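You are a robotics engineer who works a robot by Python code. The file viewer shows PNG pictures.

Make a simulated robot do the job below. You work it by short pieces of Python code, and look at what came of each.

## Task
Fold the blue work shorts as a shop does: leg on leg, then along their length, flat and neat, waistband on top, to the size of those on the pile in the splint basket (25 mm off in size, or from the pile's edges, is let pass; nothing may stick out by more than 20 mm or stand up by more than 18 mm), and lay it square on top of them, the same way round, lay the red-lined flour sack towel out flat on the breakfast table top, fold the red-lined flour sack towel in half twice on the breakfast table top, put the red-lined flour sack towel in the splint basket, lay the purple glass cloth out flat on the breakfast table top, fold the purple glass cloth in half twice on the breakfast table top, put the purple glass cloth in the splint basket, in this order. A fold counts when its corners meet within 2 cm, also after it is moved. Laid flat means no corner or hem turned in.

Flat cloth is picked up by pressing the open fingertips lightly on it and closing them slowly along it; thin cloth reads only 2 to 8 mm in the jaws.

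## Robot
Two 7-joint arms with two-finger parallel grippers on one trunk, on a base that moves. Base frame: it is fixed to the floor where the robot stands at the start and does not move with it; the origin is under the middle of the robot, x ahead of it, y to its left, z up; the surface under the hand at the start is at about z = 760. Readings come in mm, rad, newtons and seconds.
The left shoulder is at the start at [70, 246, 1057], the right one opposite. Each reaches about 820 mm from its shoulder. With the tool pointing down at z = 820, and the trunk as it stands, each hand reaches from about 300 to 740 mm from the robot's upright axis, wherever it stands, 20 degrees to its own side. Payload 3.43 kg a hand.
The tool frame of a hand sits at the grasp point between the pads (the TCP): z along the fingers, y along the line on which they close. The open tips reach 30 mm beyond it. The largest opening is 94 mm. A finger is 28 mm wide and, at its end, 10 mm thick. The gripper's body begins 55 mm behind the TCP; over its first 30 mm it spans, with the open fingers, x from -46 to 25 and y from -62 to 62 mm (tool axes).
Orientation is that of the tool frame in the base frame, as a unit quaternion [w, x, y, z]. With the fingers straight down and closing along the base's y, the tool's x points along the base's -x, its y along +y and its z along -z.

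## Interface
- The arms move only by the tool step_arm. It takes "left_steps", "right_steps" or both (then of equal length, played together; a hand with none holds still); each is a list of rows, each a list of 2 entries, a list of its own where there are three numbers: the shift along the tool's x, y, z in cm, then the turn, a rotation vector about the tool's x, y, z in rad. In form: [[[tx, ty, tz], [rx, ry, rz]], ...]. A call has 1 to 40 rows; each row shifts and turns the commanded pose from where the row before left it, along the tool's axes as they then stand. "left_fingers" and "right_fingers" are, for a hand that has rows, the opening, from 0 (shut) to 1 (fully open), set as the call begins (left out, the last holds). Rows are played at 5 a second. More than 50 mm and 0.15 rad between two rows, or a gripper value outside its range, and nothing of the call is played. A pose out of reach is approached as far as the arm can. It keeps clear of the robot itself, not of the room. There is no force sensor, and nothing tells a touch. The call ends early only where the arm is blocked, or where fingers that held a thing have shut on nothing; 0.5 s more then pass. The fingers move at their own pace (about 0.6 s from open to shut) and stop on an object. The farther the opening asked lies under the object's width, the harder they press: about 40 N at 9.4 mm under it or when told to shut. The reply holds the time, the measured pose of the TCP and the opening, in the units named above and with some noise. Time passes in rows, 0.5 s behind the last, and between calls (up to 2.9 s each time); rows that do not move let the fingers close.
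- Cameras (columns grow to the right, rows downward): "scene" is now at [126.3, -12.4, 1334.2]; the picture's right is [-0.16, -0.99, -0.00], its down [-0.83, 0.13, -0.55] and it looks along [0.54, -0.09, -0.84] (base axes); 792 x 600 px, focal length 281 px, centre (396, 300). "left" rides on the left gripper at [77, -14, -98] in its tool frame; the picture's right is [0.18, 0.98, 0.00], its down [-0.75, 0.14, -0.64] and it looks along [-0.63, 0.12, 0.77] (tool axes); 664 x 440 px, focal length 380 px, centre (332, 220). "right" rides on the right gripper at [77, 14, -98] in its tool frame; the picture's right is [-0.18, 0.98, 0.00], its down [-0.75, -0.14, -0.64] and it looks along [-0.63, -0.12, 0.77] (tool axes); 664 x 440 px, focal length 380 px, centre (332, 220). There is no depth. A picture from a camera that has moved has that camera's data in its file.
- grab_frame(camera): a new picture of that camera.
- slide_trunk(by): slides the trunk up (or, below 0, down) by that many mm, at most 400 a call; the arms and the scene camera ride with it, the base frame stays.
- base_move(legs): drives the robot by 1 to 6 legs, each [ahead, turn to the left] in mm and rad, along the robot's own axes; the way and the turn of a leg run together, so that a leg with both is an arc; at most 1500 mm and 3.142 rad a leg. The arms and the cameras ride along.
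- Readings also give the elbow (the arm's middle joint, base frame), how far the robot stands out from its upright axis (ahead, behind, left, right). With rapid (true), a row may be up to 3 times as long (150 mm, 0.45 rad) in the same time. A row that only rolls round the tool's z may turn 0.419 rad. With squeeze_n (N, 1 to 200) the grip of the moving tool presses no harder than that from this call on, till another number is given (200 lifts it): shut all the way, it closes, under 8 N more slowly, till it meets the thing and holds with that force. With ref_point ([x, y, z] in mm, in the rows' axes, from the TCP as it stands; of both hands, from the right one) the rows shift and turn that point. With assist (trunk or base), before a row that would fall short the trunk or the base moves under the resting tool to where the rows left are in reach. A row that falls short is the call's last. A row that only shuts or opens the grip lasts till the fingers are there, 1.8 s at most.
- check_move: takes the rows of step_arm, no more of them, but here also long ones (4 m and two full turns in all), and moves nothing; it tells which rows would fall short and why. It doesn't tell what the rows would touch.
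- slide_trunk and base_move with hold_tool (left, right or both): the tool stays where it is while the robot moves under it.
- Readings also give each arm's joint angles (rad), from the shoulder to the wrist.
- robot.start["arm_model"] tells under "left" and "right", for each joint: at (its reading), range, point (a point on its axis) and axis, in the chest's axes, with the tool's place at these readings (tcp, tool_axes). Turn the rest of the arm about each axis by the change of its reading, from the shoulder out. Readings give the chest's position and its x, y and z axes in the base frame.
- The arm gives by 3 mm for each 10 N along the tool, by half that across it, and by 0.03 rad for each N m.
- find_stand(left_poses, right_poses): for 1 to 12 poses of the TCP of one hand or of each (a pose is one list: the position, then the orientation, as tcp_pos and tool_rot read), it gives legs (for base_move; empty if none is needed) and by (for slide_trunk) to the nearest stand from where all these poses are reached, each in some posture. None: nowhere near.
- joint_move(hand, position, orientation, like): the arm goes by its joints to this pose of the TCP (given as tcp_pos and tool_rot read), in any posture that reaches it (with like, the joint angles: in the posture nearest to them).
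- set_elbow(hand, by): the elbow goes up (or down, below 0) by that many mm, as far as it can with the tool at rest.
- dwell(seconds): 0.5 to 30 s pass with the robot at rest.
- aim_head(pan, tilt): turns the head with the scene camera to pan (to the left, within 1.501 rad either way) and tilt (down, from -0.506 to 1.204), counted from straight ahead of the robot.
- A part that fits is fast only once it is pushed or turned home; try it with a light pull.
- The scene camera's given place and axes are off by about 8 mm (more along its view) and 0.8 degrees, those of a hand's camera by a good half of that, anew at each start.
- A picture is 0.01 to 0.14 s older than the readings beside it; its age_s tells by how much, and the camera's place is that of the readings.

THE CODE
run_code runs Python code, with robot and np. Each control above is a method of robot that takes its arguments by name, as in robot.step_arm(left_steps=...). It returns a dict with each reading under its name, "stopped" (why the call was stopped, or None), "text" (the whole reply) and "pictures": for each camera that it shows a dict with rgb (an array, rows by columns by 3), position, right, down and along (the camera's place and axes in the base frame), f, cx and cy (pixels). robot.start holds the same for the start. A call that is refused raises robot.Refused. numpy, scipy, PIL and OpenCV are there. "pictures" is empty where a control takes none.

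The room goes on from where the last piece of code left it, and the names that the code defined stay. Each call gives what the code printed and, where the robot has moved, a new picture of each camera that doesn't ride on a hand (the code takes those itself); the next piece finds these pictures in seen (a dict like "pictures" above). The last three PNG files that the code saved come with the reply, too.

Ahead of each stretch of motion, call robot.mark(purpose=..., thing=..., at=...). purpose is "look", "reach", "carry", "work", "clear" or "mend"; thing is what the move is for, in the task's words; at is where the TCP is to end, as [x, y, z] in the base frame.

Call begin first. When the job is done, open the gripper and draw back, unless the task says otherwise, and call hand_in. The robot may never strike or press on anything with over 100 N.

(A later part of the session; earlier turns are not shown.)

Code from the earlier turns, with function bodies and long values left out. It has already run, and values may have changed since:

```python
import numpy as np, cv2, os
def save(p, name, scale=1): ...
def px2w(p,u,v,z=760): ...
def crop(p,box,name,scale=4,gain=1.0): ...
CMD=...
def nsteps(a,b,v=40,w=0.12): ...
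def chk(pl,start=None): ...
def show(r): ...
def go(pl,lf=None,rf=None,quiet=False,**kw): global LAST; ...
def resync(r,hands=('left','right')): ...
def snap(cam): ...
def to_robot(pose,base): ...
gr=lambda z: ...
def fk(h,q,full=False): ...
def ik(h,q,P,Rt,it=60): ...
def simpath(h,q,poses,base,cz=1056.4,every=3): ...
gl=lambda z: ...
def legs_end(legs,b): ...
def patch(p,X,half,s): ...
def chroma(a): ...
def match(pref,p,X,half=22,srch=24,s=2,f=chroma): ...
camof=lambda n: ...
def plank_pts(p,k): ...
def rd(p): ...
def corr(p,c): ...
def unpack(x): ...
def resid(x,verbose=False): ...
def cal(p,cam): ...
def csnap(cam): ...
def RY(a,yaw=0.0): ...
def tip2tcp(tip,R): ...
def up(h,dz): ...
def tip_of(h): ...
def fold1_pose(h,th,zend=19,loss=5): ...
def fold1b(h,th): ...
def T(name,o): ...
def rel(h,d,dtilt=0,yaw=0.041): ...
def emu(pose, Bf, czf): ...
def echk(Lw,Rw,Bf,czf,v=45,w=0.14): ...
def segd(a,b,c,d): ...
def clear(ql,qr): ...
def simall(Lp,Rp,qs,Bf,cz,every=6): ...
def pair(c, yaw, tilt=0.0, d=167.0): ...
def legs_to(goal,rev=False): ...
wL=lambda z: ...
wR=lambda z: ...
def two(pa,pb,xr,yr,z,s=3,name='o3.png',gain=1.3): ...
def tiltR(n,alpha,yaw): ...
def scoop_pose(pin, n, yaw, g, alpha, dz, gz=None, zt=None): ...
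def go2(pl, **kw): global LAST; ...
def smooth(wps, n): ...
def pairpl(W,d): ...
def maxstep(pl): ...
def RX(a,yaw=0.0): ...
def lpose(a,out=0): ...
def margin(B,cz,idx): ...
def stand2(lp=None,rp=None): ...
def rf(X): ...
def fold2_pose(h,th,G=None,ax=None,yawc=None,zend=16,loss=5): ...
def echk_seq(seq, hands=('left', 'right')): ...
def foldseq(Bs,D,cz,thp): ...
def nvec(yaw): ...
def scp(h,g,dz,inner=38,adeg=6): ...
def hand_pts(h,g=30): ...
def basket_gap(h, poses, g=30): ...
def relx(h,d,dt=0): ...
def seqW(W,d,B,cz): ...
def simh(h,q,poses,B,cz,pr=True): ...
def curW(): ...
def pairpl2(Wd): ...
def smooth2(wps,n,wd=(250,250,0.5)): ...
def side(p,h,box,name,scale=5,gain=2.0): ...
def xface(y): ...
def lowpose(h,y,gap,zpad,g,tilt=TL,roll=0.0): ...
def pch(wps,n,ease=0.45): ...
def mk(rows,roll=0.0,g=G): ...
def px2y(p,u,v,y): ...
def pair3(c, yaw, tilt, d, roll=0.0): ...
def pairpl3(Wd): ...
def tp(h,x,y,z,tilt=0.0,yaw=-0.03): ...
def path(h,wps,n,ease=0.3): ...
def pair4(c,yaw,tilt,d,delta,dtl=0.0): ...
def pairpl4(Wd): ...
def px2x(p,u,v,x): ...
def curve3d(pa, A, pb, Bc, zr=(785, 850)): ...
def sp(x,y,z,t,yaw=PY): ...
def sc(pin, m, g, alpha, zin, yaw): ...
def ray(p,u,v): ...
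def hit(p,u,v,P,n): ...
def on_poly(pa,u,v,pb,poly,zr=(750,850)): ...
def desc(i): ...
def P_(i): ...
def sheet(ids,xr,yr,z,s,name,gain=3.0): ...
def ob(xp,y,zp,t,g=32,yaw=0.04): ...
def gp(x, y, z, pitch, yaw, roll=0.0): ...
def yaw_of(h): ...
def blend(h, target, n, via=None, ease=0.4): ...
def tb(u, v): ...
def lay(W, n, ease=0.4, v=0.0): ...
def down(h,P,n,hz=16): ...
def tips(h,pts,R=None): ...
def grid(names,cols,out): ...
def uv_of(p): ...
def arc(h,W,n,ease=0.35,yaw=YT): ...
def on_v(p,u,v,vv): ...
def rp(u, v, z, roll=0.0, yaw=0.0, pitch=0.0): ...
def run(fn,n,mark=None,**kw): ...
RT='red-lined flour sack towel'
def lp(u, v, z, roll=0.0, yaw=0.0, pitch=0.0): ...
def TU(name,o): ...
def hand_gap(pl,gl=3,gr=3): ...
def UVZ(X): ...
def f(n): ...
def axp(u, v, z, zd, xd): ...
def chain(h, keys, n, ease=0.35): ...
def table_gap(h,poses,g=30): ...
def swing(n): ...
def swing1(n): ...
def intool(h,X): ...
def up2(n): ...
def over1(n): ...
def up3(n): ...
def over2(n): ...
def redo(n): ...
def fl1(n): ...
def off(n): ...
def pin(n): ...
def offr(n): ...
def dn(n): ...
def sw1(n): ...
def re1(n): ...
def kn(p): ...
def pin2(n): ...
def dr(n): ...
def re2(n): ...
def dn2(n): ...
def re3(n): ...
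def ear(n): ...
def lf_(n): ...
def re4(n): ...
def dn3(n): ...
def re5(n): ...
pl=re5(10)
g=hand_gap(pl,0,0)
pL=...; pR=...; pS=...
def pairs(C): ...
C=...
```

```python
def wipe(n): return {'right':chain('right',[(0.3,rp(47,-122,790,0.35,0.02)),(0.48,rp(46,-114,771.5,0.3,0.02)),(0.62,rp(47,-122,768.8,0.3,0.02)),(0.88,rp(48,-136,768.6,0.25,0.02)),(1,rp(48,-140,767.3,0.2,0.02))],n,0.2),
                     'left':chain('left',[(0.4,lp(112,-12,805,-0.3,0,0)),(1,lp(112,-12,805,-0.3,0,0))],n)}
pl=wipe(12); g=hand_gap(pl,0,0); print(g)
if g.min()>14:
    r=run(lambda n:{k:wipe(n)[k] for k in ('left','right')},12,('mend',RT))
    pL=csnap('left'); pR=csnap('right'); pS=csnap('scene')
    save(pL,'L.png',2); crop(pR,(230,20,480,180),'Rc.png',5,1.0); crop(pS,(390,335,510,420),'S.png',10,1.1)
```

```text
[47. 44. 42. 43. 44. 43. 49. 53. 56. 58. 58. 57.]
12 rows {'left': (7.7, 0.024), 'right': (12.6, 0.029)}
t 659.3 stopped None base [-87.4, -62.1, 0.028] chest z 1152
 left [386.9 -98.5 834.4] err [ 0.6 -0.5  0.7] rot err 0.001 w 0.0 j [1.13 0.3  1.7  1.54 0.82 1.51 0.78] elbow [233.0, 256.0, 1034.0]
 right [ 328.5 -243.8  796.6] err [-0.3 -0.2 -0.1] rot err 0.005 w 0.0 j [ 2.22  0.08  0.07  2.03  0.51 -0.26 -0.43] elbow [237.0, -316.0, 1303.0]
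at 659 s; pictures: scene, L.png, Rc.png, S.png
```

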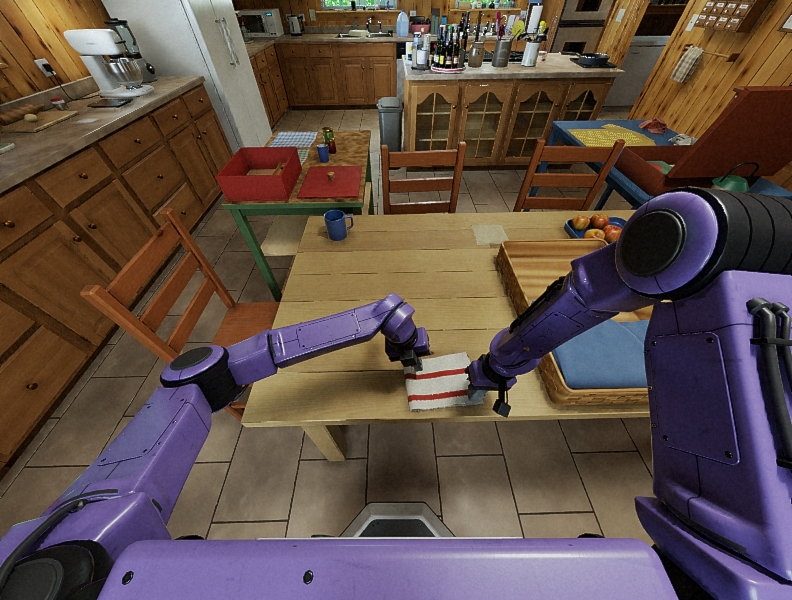

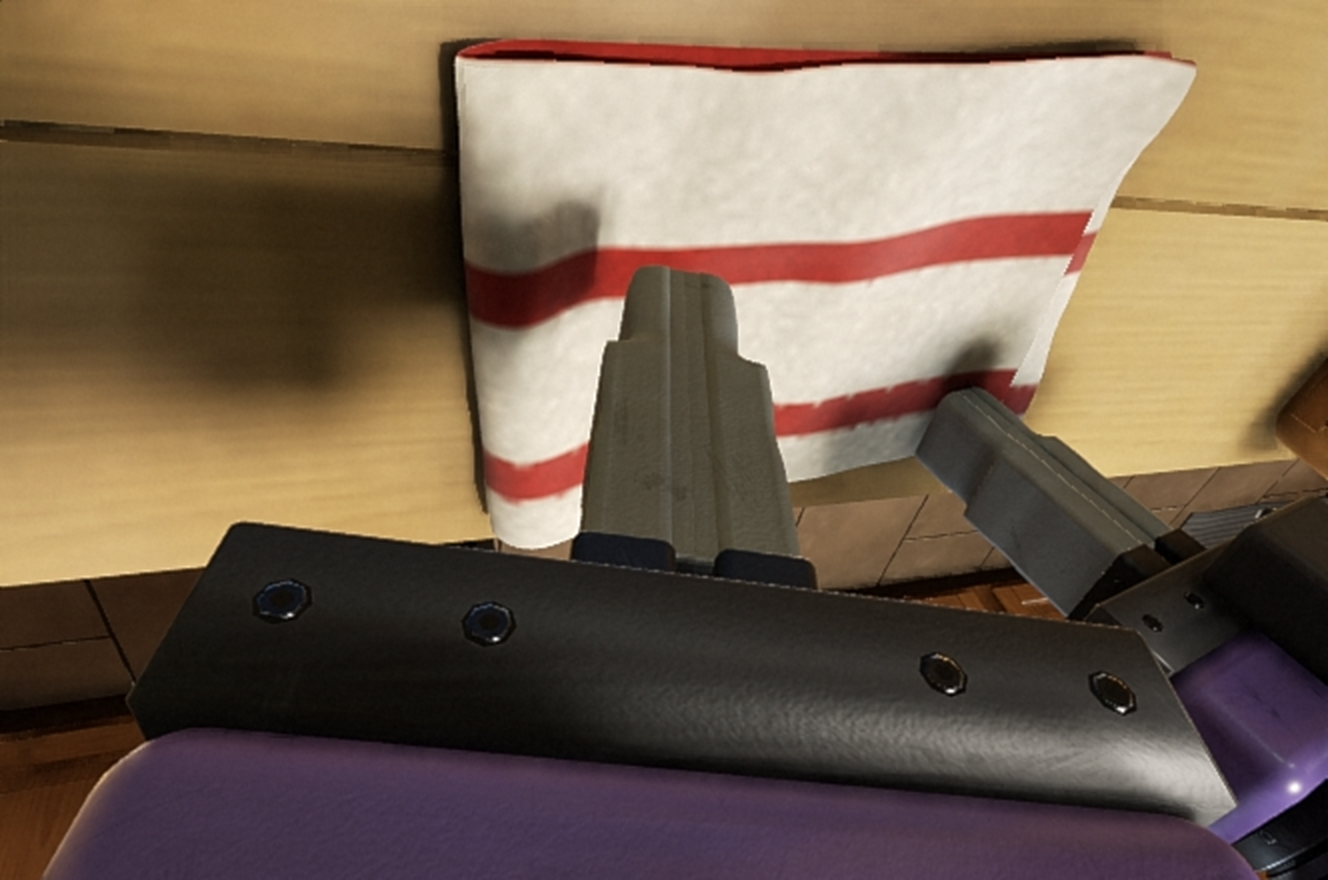

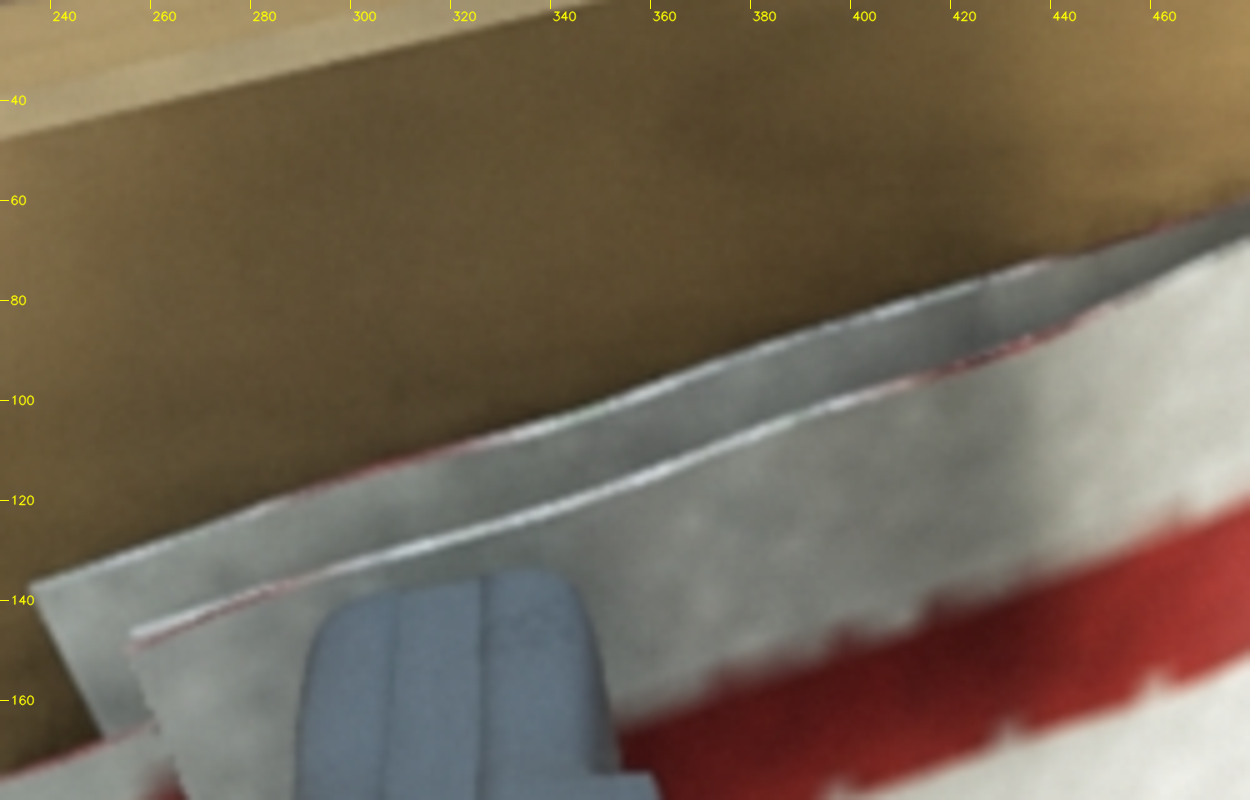

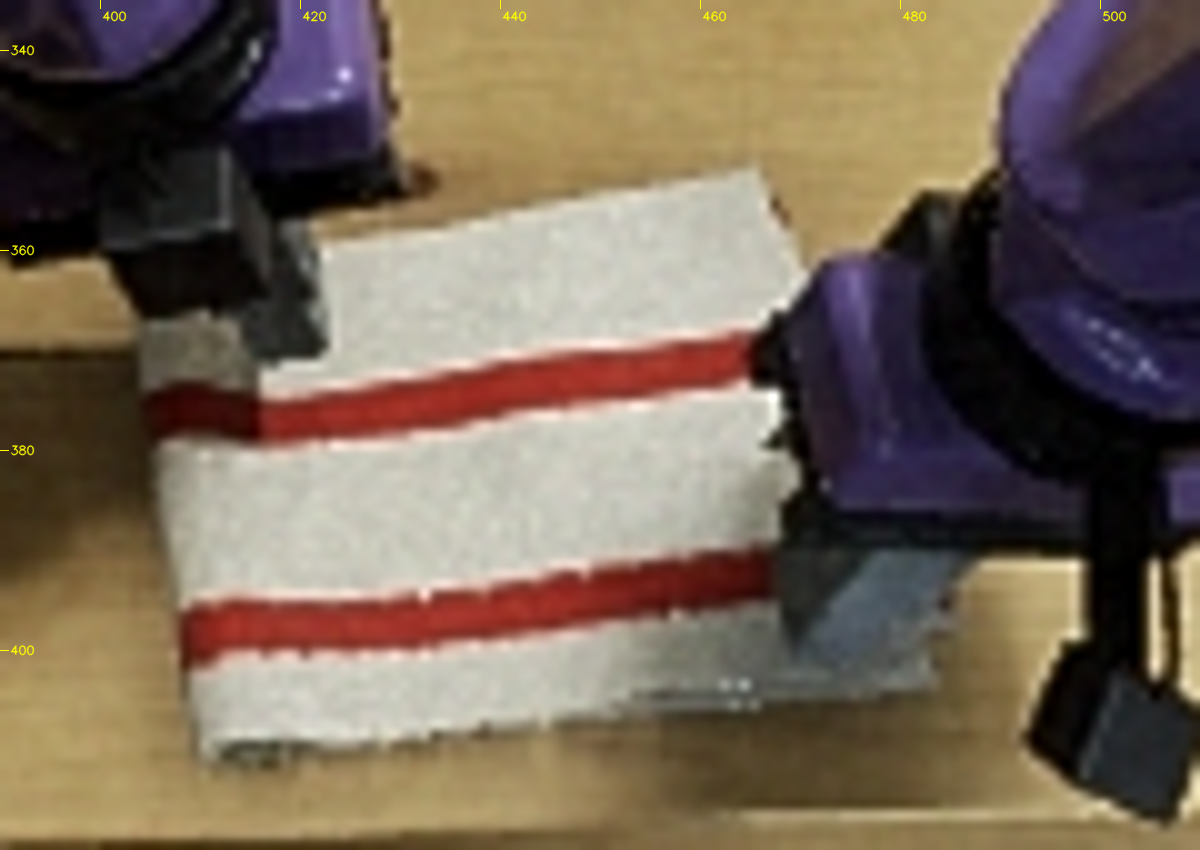

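```python
def re6(n): return {'right':chain('right',[(0.35,rp(50,-143,785,0.3,0.04)),(1,rp(80,-166,786,0.68,0.14))],n),
                    'left':chain('left',[(1,lp(52,-112,790,-0.68,0.14,0))],n)}
pl=re6(8); g=hand_gap(pl,0,0); print(g,basket_gap('right',pl['right'],0))
if g.min()>14:
    r=run(re6,8,('mend',RT))
    pL=csnap('left'); pR=csnap('right'); pS=csnap('scene')
    save(pL,'L.png',2); save(pR,'R.png',2); crop(pS,(390,335,510,420),'S.png',10,1.1)
```

```text
[53. 47. 44. 44. 48. 52. 48. 45.] (np.float64(32.3), np.float64(771.9))
8 rows {'right': (10.5, 0.09), 'left': (16.3, 0.06)}
t 661.7 stopped None base [-87.4, -62.1, 0.028] chest z 1153
 left [ 330.8 -191.9  814.8] err [ 0.4 -1.2  1.5] rot err 0.002 w 0.0 j [0.83 0.24 1.82 1.61 0.77 1.15 1.04] elbow [192.0, 236.0, 965.0]
 right [ 362.3 -281.1  808.4] err [-0.3 -0.1 -0.9] rot err 0.004 w 0.0 j [ 2.1   0.65  0.13  1.79  0.49 -0.68 -0.72] elbow [210.0, -468.0, 1245.0]
at 662 s; pictures: scene, L.png, R.png, S.png
```

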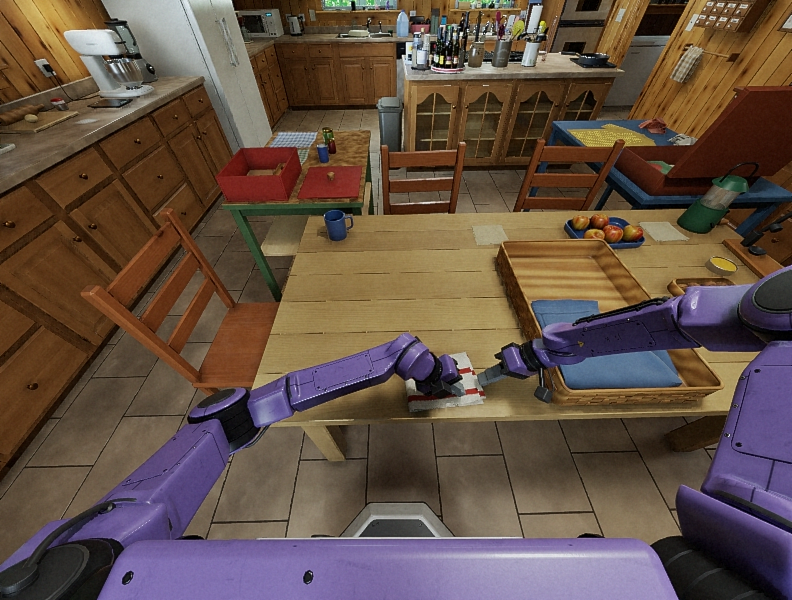

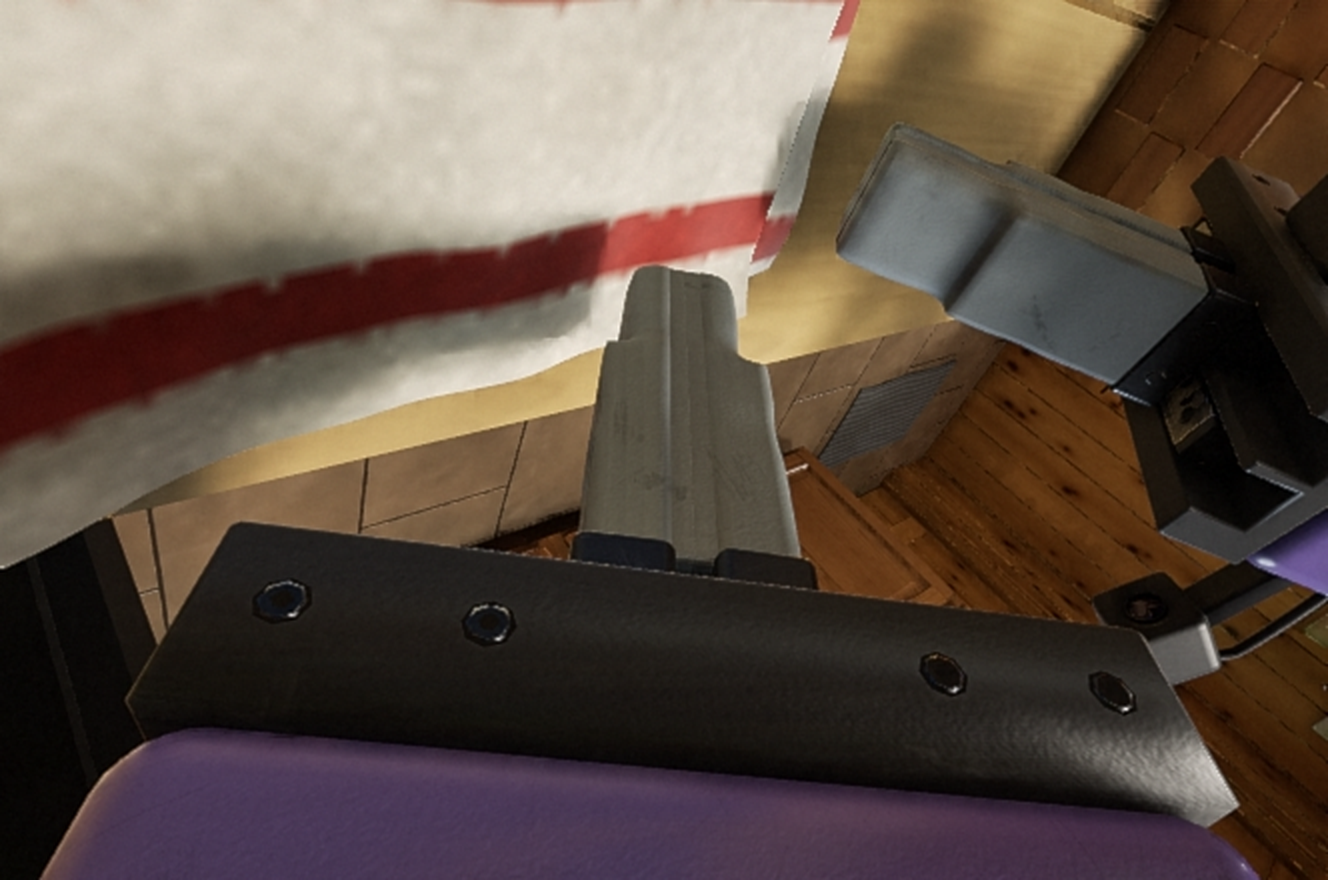

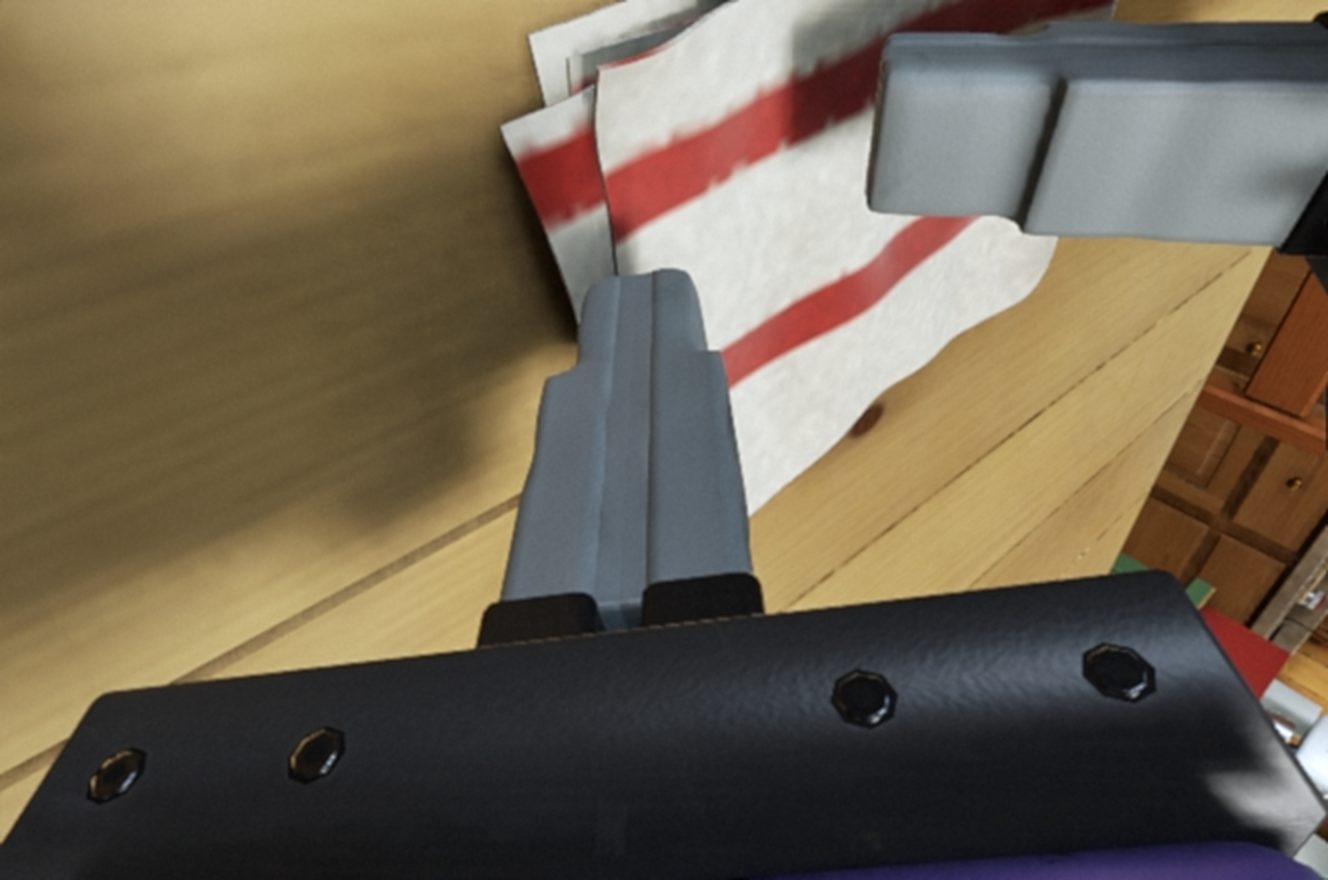

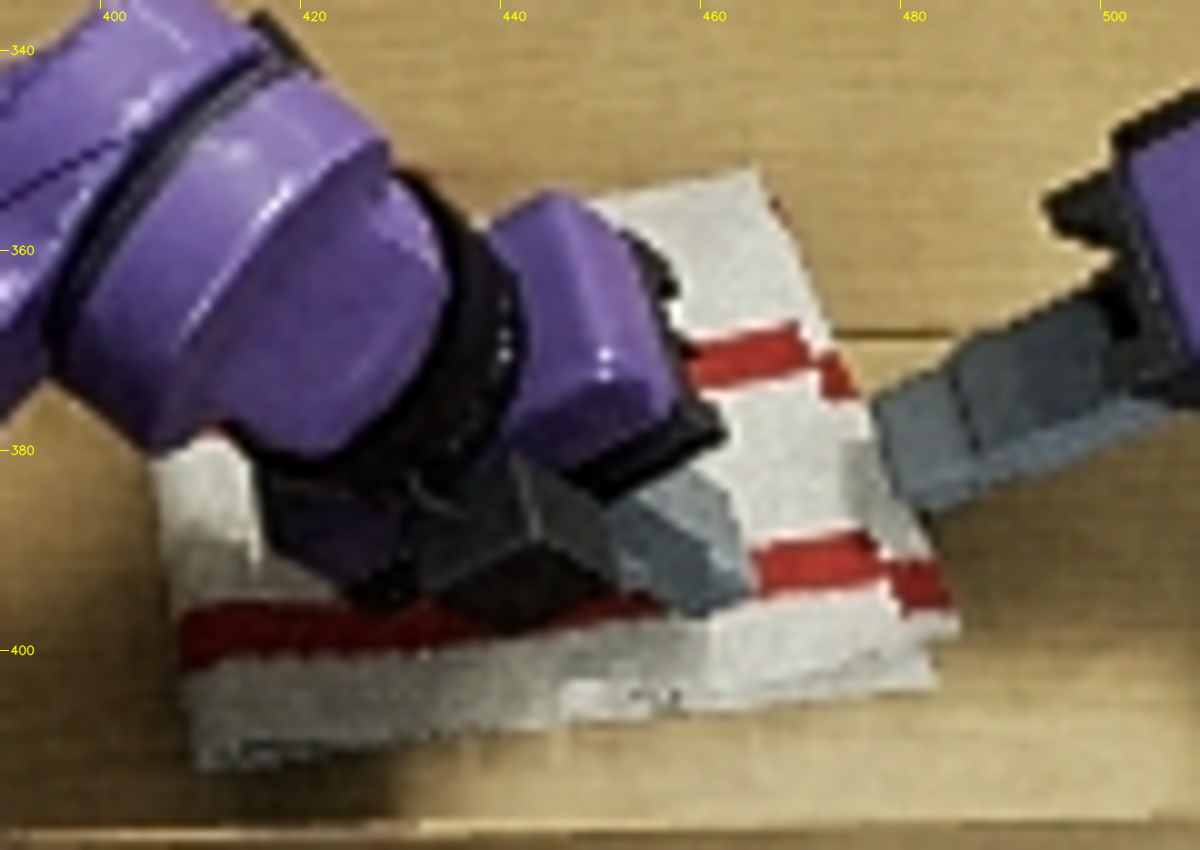

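```python
pL=csnap('left'); pR=csnap('right'); pS=csnap('scene')
crop(pR,(235,0,385,150),'Rc.png',7,1.0); crop(pL,(340,60,440,180),'Lc.png',8,1.0)
C=dict(T=TU('T',[(pR,250,63.5),(pL,385,134)]),B=TU('B',[(pR,299,33.5),(pL,373,158)]),Rb=px2w(pR,264,17.5,759.5),Rt=px2w(pR,283.5,29,761))
pairs(C)
for px in [(273,114),(288,165)]: print('T edge',np.round(uv_of(px2w(pR,*px,761)),1))
for px in [(302,89),(307,122)]: print('B edge',np.round(uv_of(px2w(pR,*px,764)),1))
print('T edge L',np.round(uv_of(px2w(pL,405,85,761)),1),np.round(uv_of(px2w(pL,429,2,761)),1),'B edge L',np.round(uv_of(px2w(pL,388,95,764)),1),np.round(uv_of(px2w(pL,420,2,764)),1))
```

```text
T [  44.5 -177.7  762.4] [0.2 0.2]
B [  36.5 -163.1  771.8] [0. 0.]
T [  44.5 -177.7  762.4]
B [  36.5 -163.1  771.8]
Rb [  32.6 -168.2  759.5]
Rt [  37.  -162.1  761. ]
{'T-B': 19.2, 'T-Rb': 15.6, 'T-Rt': 17.4, 'B-Rb': 13.9, 'B-Rt': 10.9, 'Rb-Rt': 7.8}
T edge [  65.4 -171.2]
T edge [  89.7 -167.8]
B edge [  58.3 -158.8]
B edge [  72.1 -157.9]
T edge L [  73.1 -177.3] [ 111.8 -167.3] B edge L [  69.1 -163.1] [ 111.4 -157.3]
at 662 s; pictures: Rc.png, Lc.png
```

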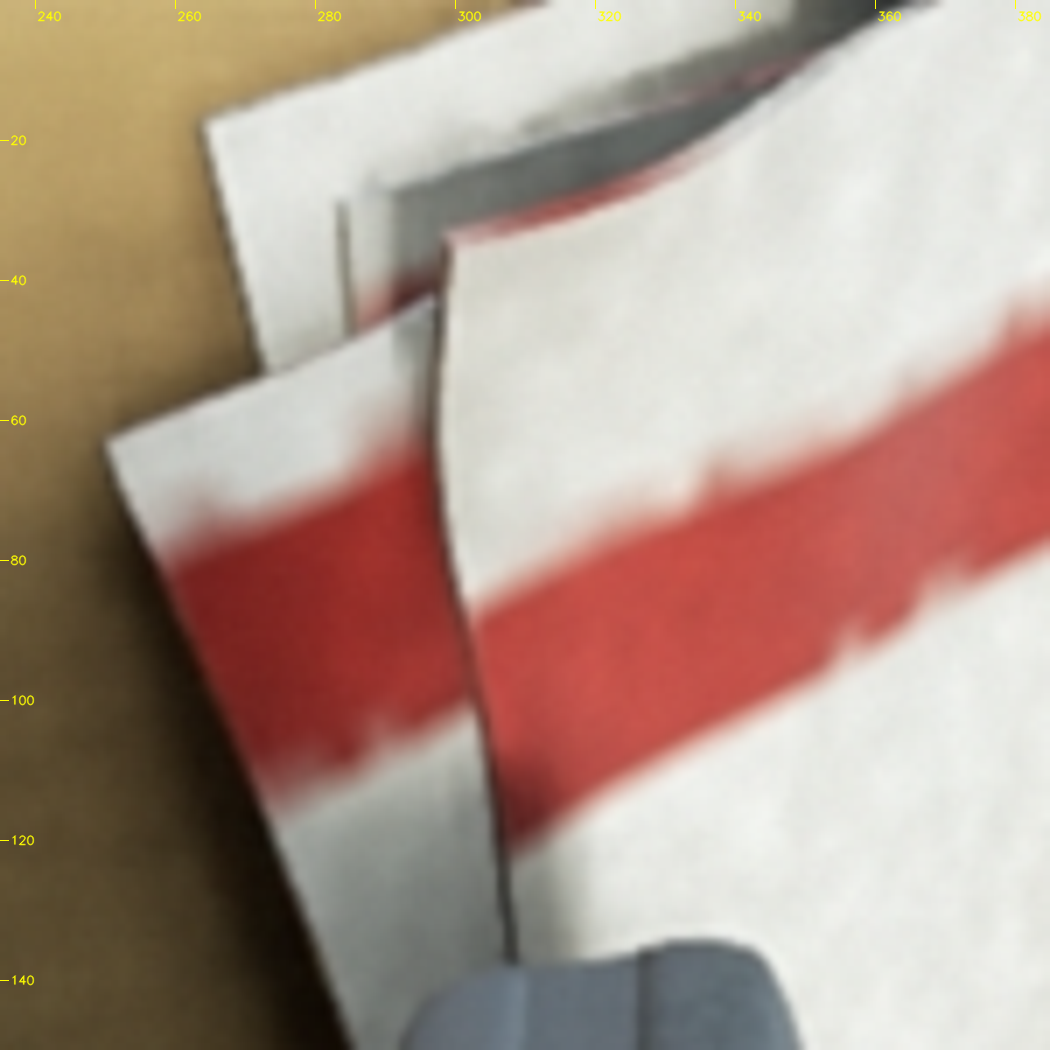

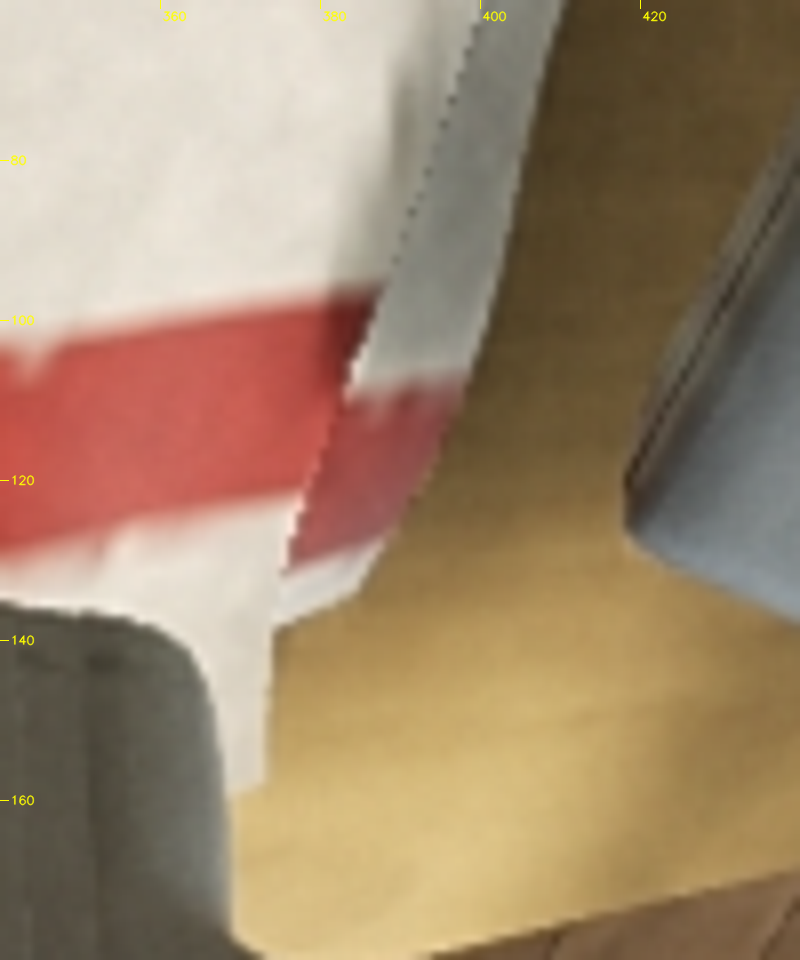

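```python
ps=csnap('scene'); pl=csnap('left'); pr=csnap('right')
save(ps,'s.png',1.5); save(pl,'l.png',1.5); save(pr,'r.png',1.5)
```

```text
at 662 s; pictures: s.png, l.png, r.png
```

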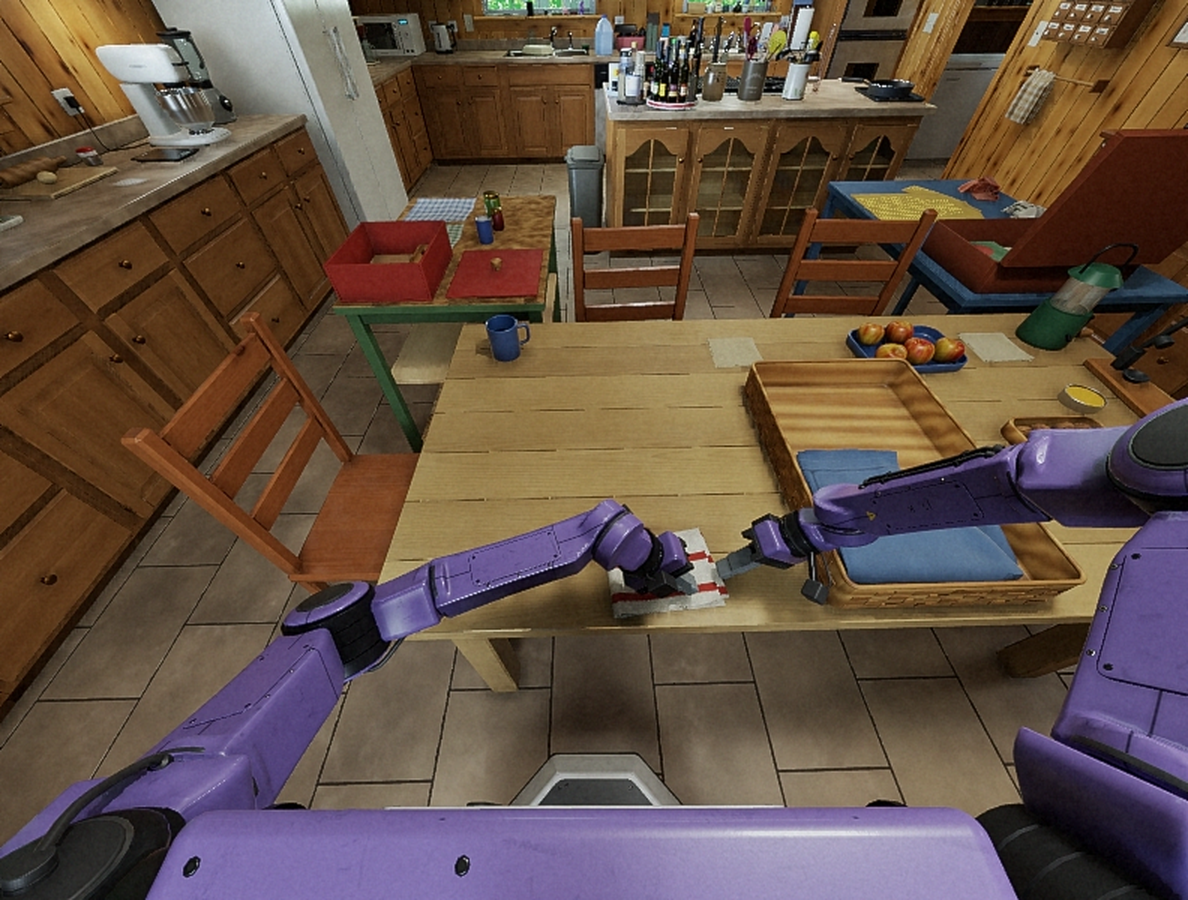

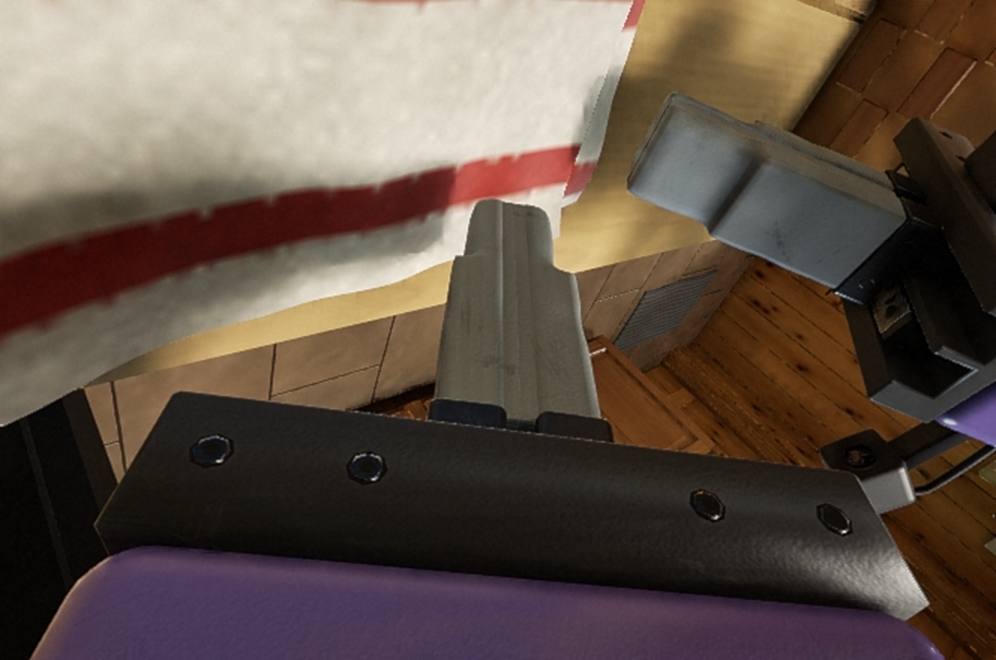

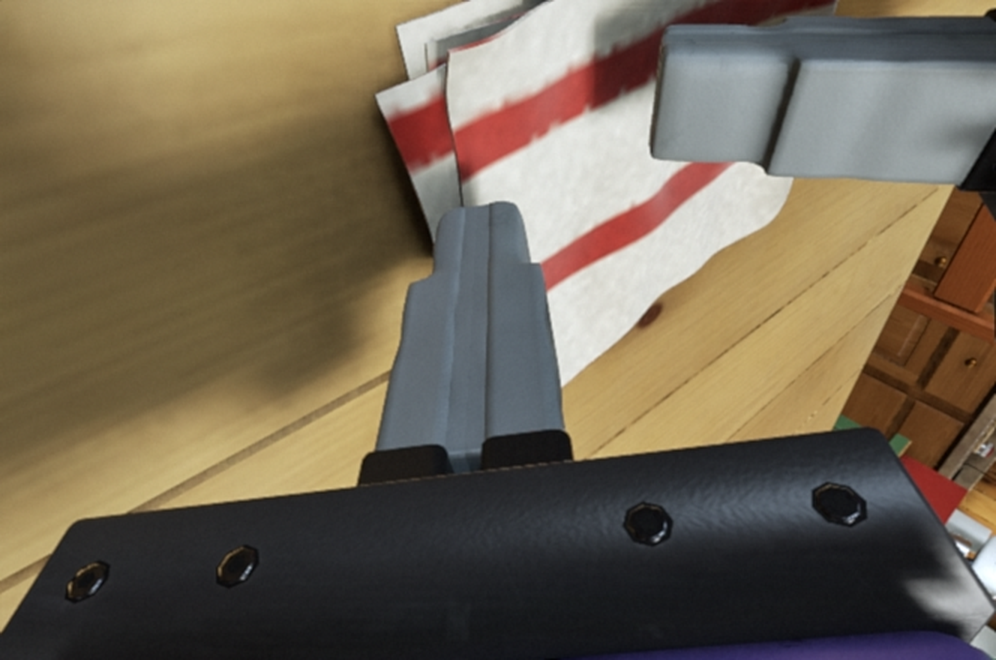

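```python
def f(n):
    return {'right':chain('right',[(0.6,rp(89,-160,772,0.70,0.17)),(1,rp(89,-159.5,765.5,0.70,0.17))],n),
            'left':chain('left',[(1,lp(46,-128,775,-0.7,0.14,0))],n)}
pl_=f(5); print(hand_gap(pl_,0,0))
r=run(f,5,('work',RT,'right'))
def f2(n):
    return {'left':chain('left',[(0.3,lp(47,-138,771,-0.7,0.14,0)),(1,lp(50,-164,770.5,-0.7,0.14,0))],n)}
pl_=f2(7); pl_['right']=[CMD['right']]*7; print(hand_gap(pl_,0,0))
pl=csnap('left'); pr=csnap('right'); save(pl,'l.png',1.5); save(pr,'r.png',1.5)
```

```text
[40. 36. 32. 30. 28.]
5 rows {'right': (6.9, 0.013), 'left': (5.4, 0.005)}
t 663.7 stopped None base [-87.4, -62.1, 0.028] chest z 1153
 left [ 325.  -206.8  798.6] err [-0.1 -0.3  0.7] rot err 0.004 w 0.0 j [0.78 0.19 1.82 1.55 0.75 1.1  1.03] elbow [185.0, 223.0, 953.0]
 right [ 370.8 -275.   791.5] err [-0.5 -0.4  3.1] rot err 0.007 w 0.0 j [ 2.    0.64  0.2   1.71  0.5  -0.71 -0.74] elbow [220.0, -465.0, 1224.0]
[24. 20. 15. 12. 10. 10.  9.]
at 664 s; pictures: scene, l.png, r.png
```

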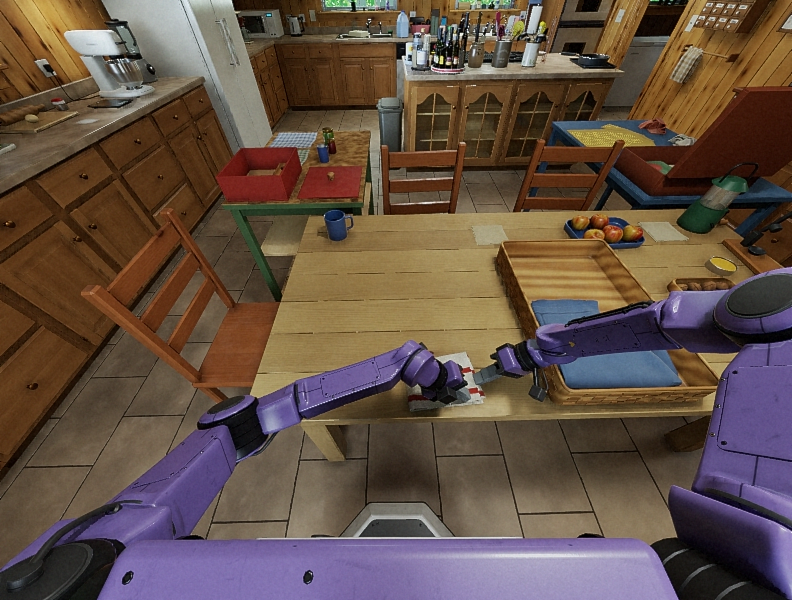

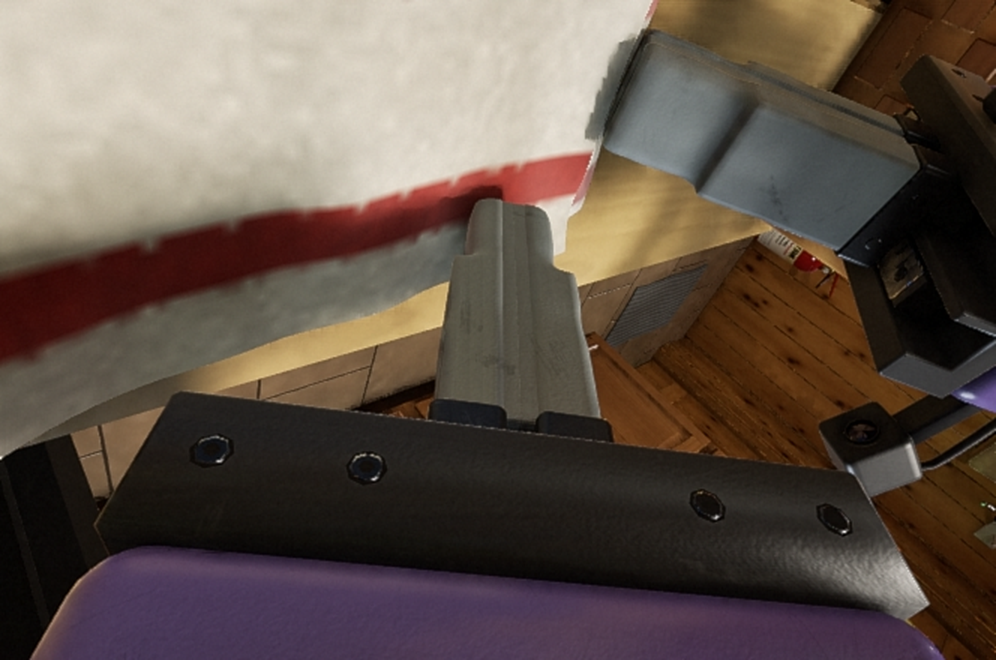

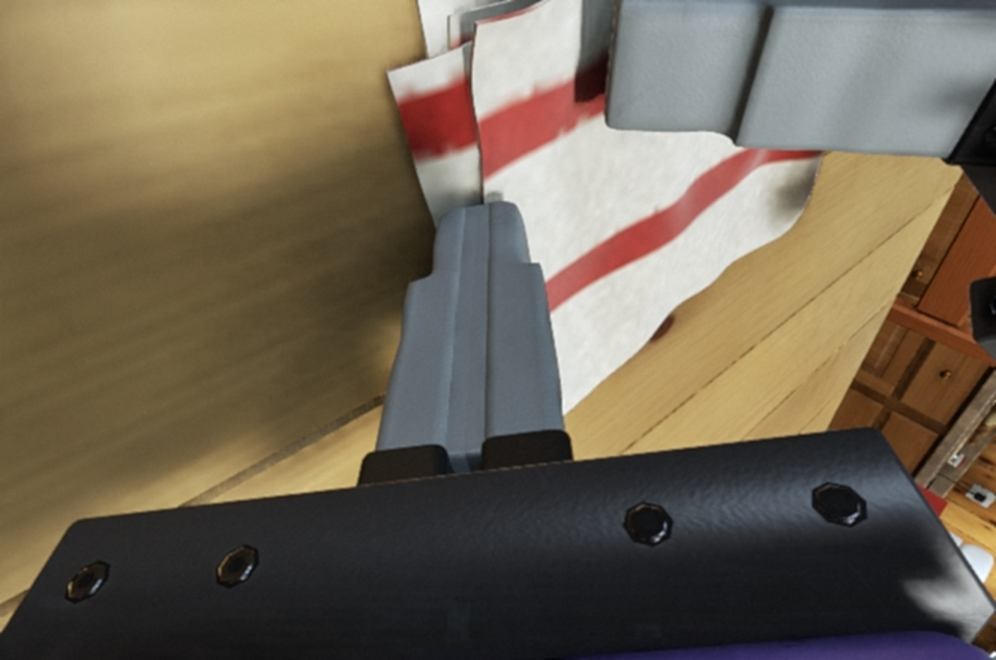

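```python
def f2(n):
    return {'left':chain('left',[(0.3,lp(46,-137,770.5,-0.7,0.14,0)),(1,lp(49,-160,770,-0.7,0.14,0))],n)}
pl_=f2(7); pl_['right']=[CMD['right']]*7; print(hand_gap(pl_,0,0))
r=run(f2,7,('work',RT,'left'))
pl=csnap('left'); pr=csnap('right'); save(pl,'l.png',1.5); save(pr,'r.png',1.5)
```

```text
[25. 21. 17. 14. 12. 11. 10.]
7 rows {'left': (5.5, 0.0)}
t 665.4 stopped None base [-87.4, -62.1, 0.028] chest z 1153
 left [ 329.  -238.3  794.6] err [-0.6 -0.   1.7] rot err 0.004 w 0.0 j [0.8  0.08 1.81 1.43 0.75 1.08 1.03] elbow [189.0, 191.1, 955.0]
 right [ 370.8 -275.   791.6] err [-0.5 -0.4  3.2] rot err 0.007 w 0.0 j [ 2.    0.64  0.2   1.71  0.5  -0.71 -0.74] elbow [220.0, -465.0, 1224.0]
at 665 s; pictures: scene, l.png, r.png
```

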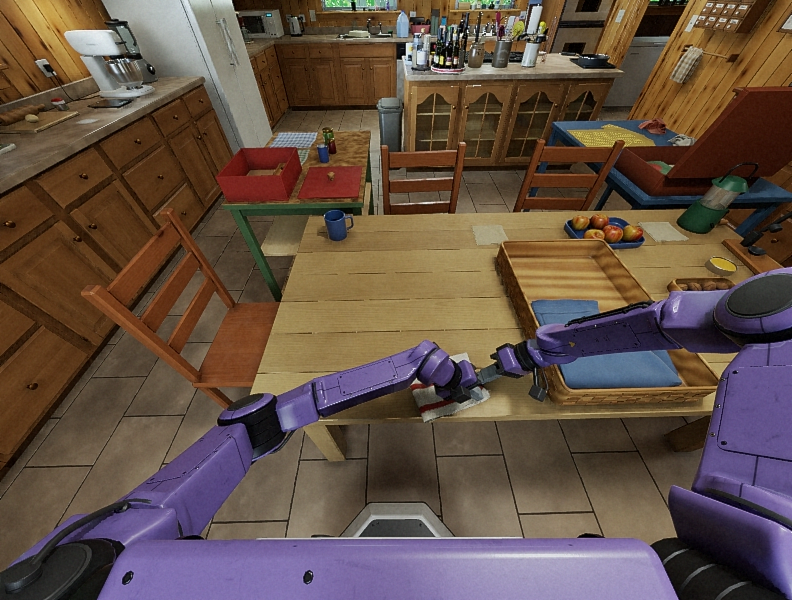

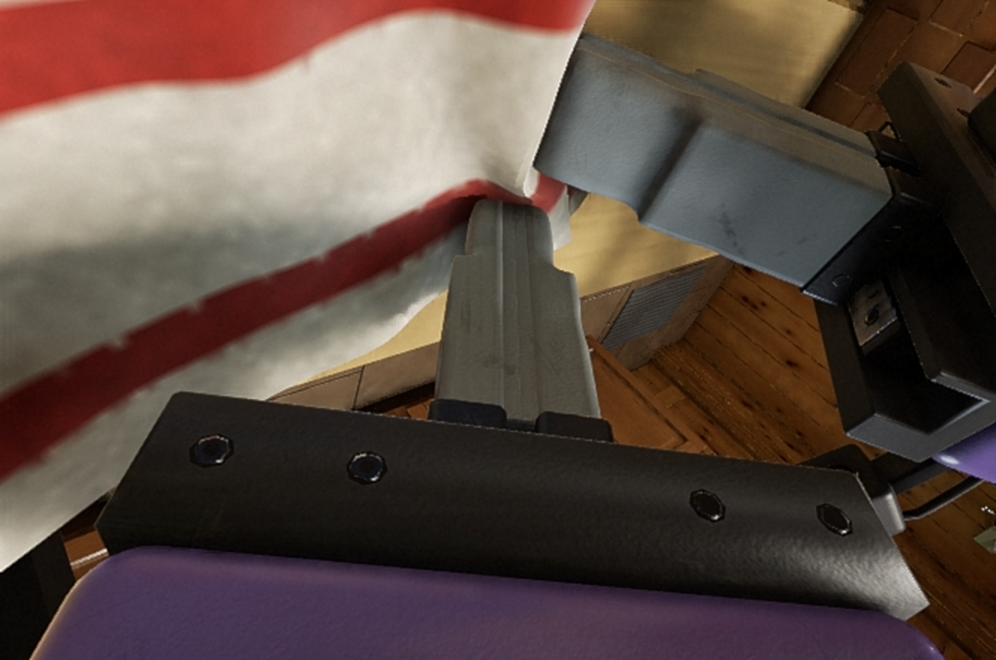

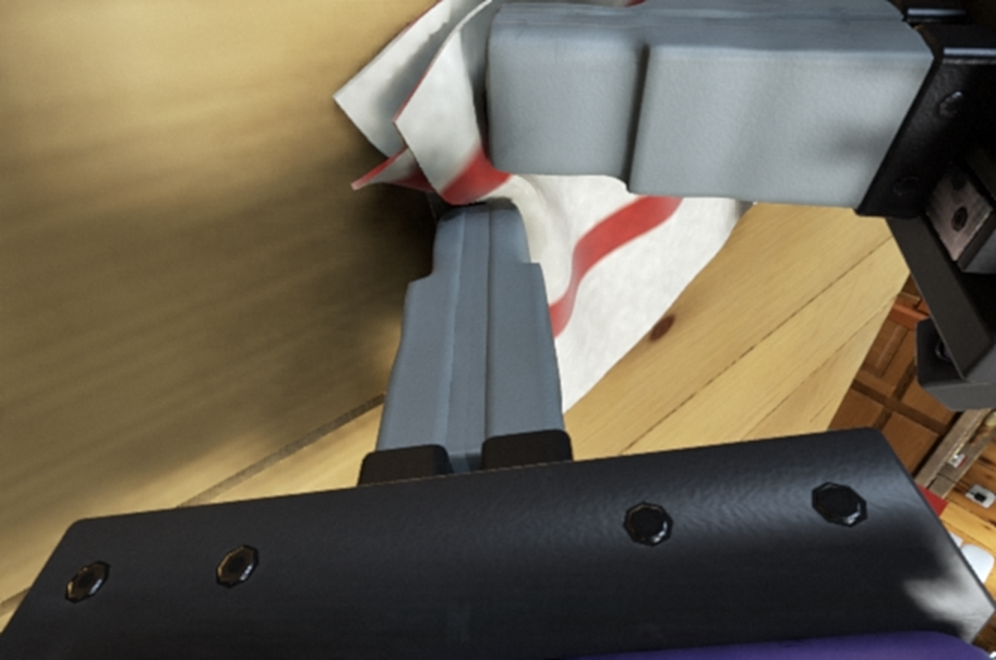

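```python
def f2(n):
    return {'left':chain('left',[(0.25,lp(48.5,-156,769,-0.7,0.14,0)),(1,lp(47,-143,769,-0.7,0.14,0))],n)}
r=run(f2,5,('mend',RT,'left'))
pl=csnap('left'); pr=csnap('right'); save(pl,'l.png',1.5); save(pr,'r.png',1.5)
```

```text
5 rows {'left': (4.1, 0.0)}
t 666.8 stopped None base [-87.4, -62.1, 0.028] chest z 1153
 left [ 327.3 -222.4  794.1] err [ 0.5 -1.   2.2] rot err 0.005 w 0.0 j [0.79 0.14 1.81 1.49 0.75 1.08 1.03] elbow [187.0, 207.0, 953.0]
 right [ 370.8 -275.   791.5] err [-0.5 -0.4  3.1] rot err 0.007 w 0.0 j [ 2.    0.64  0.2   1.71  0.5  -0.71 -0.74] elbow [220.0, -465.0, 1224.0]
at 667 s; pictures: scene, l.png, r.png
```

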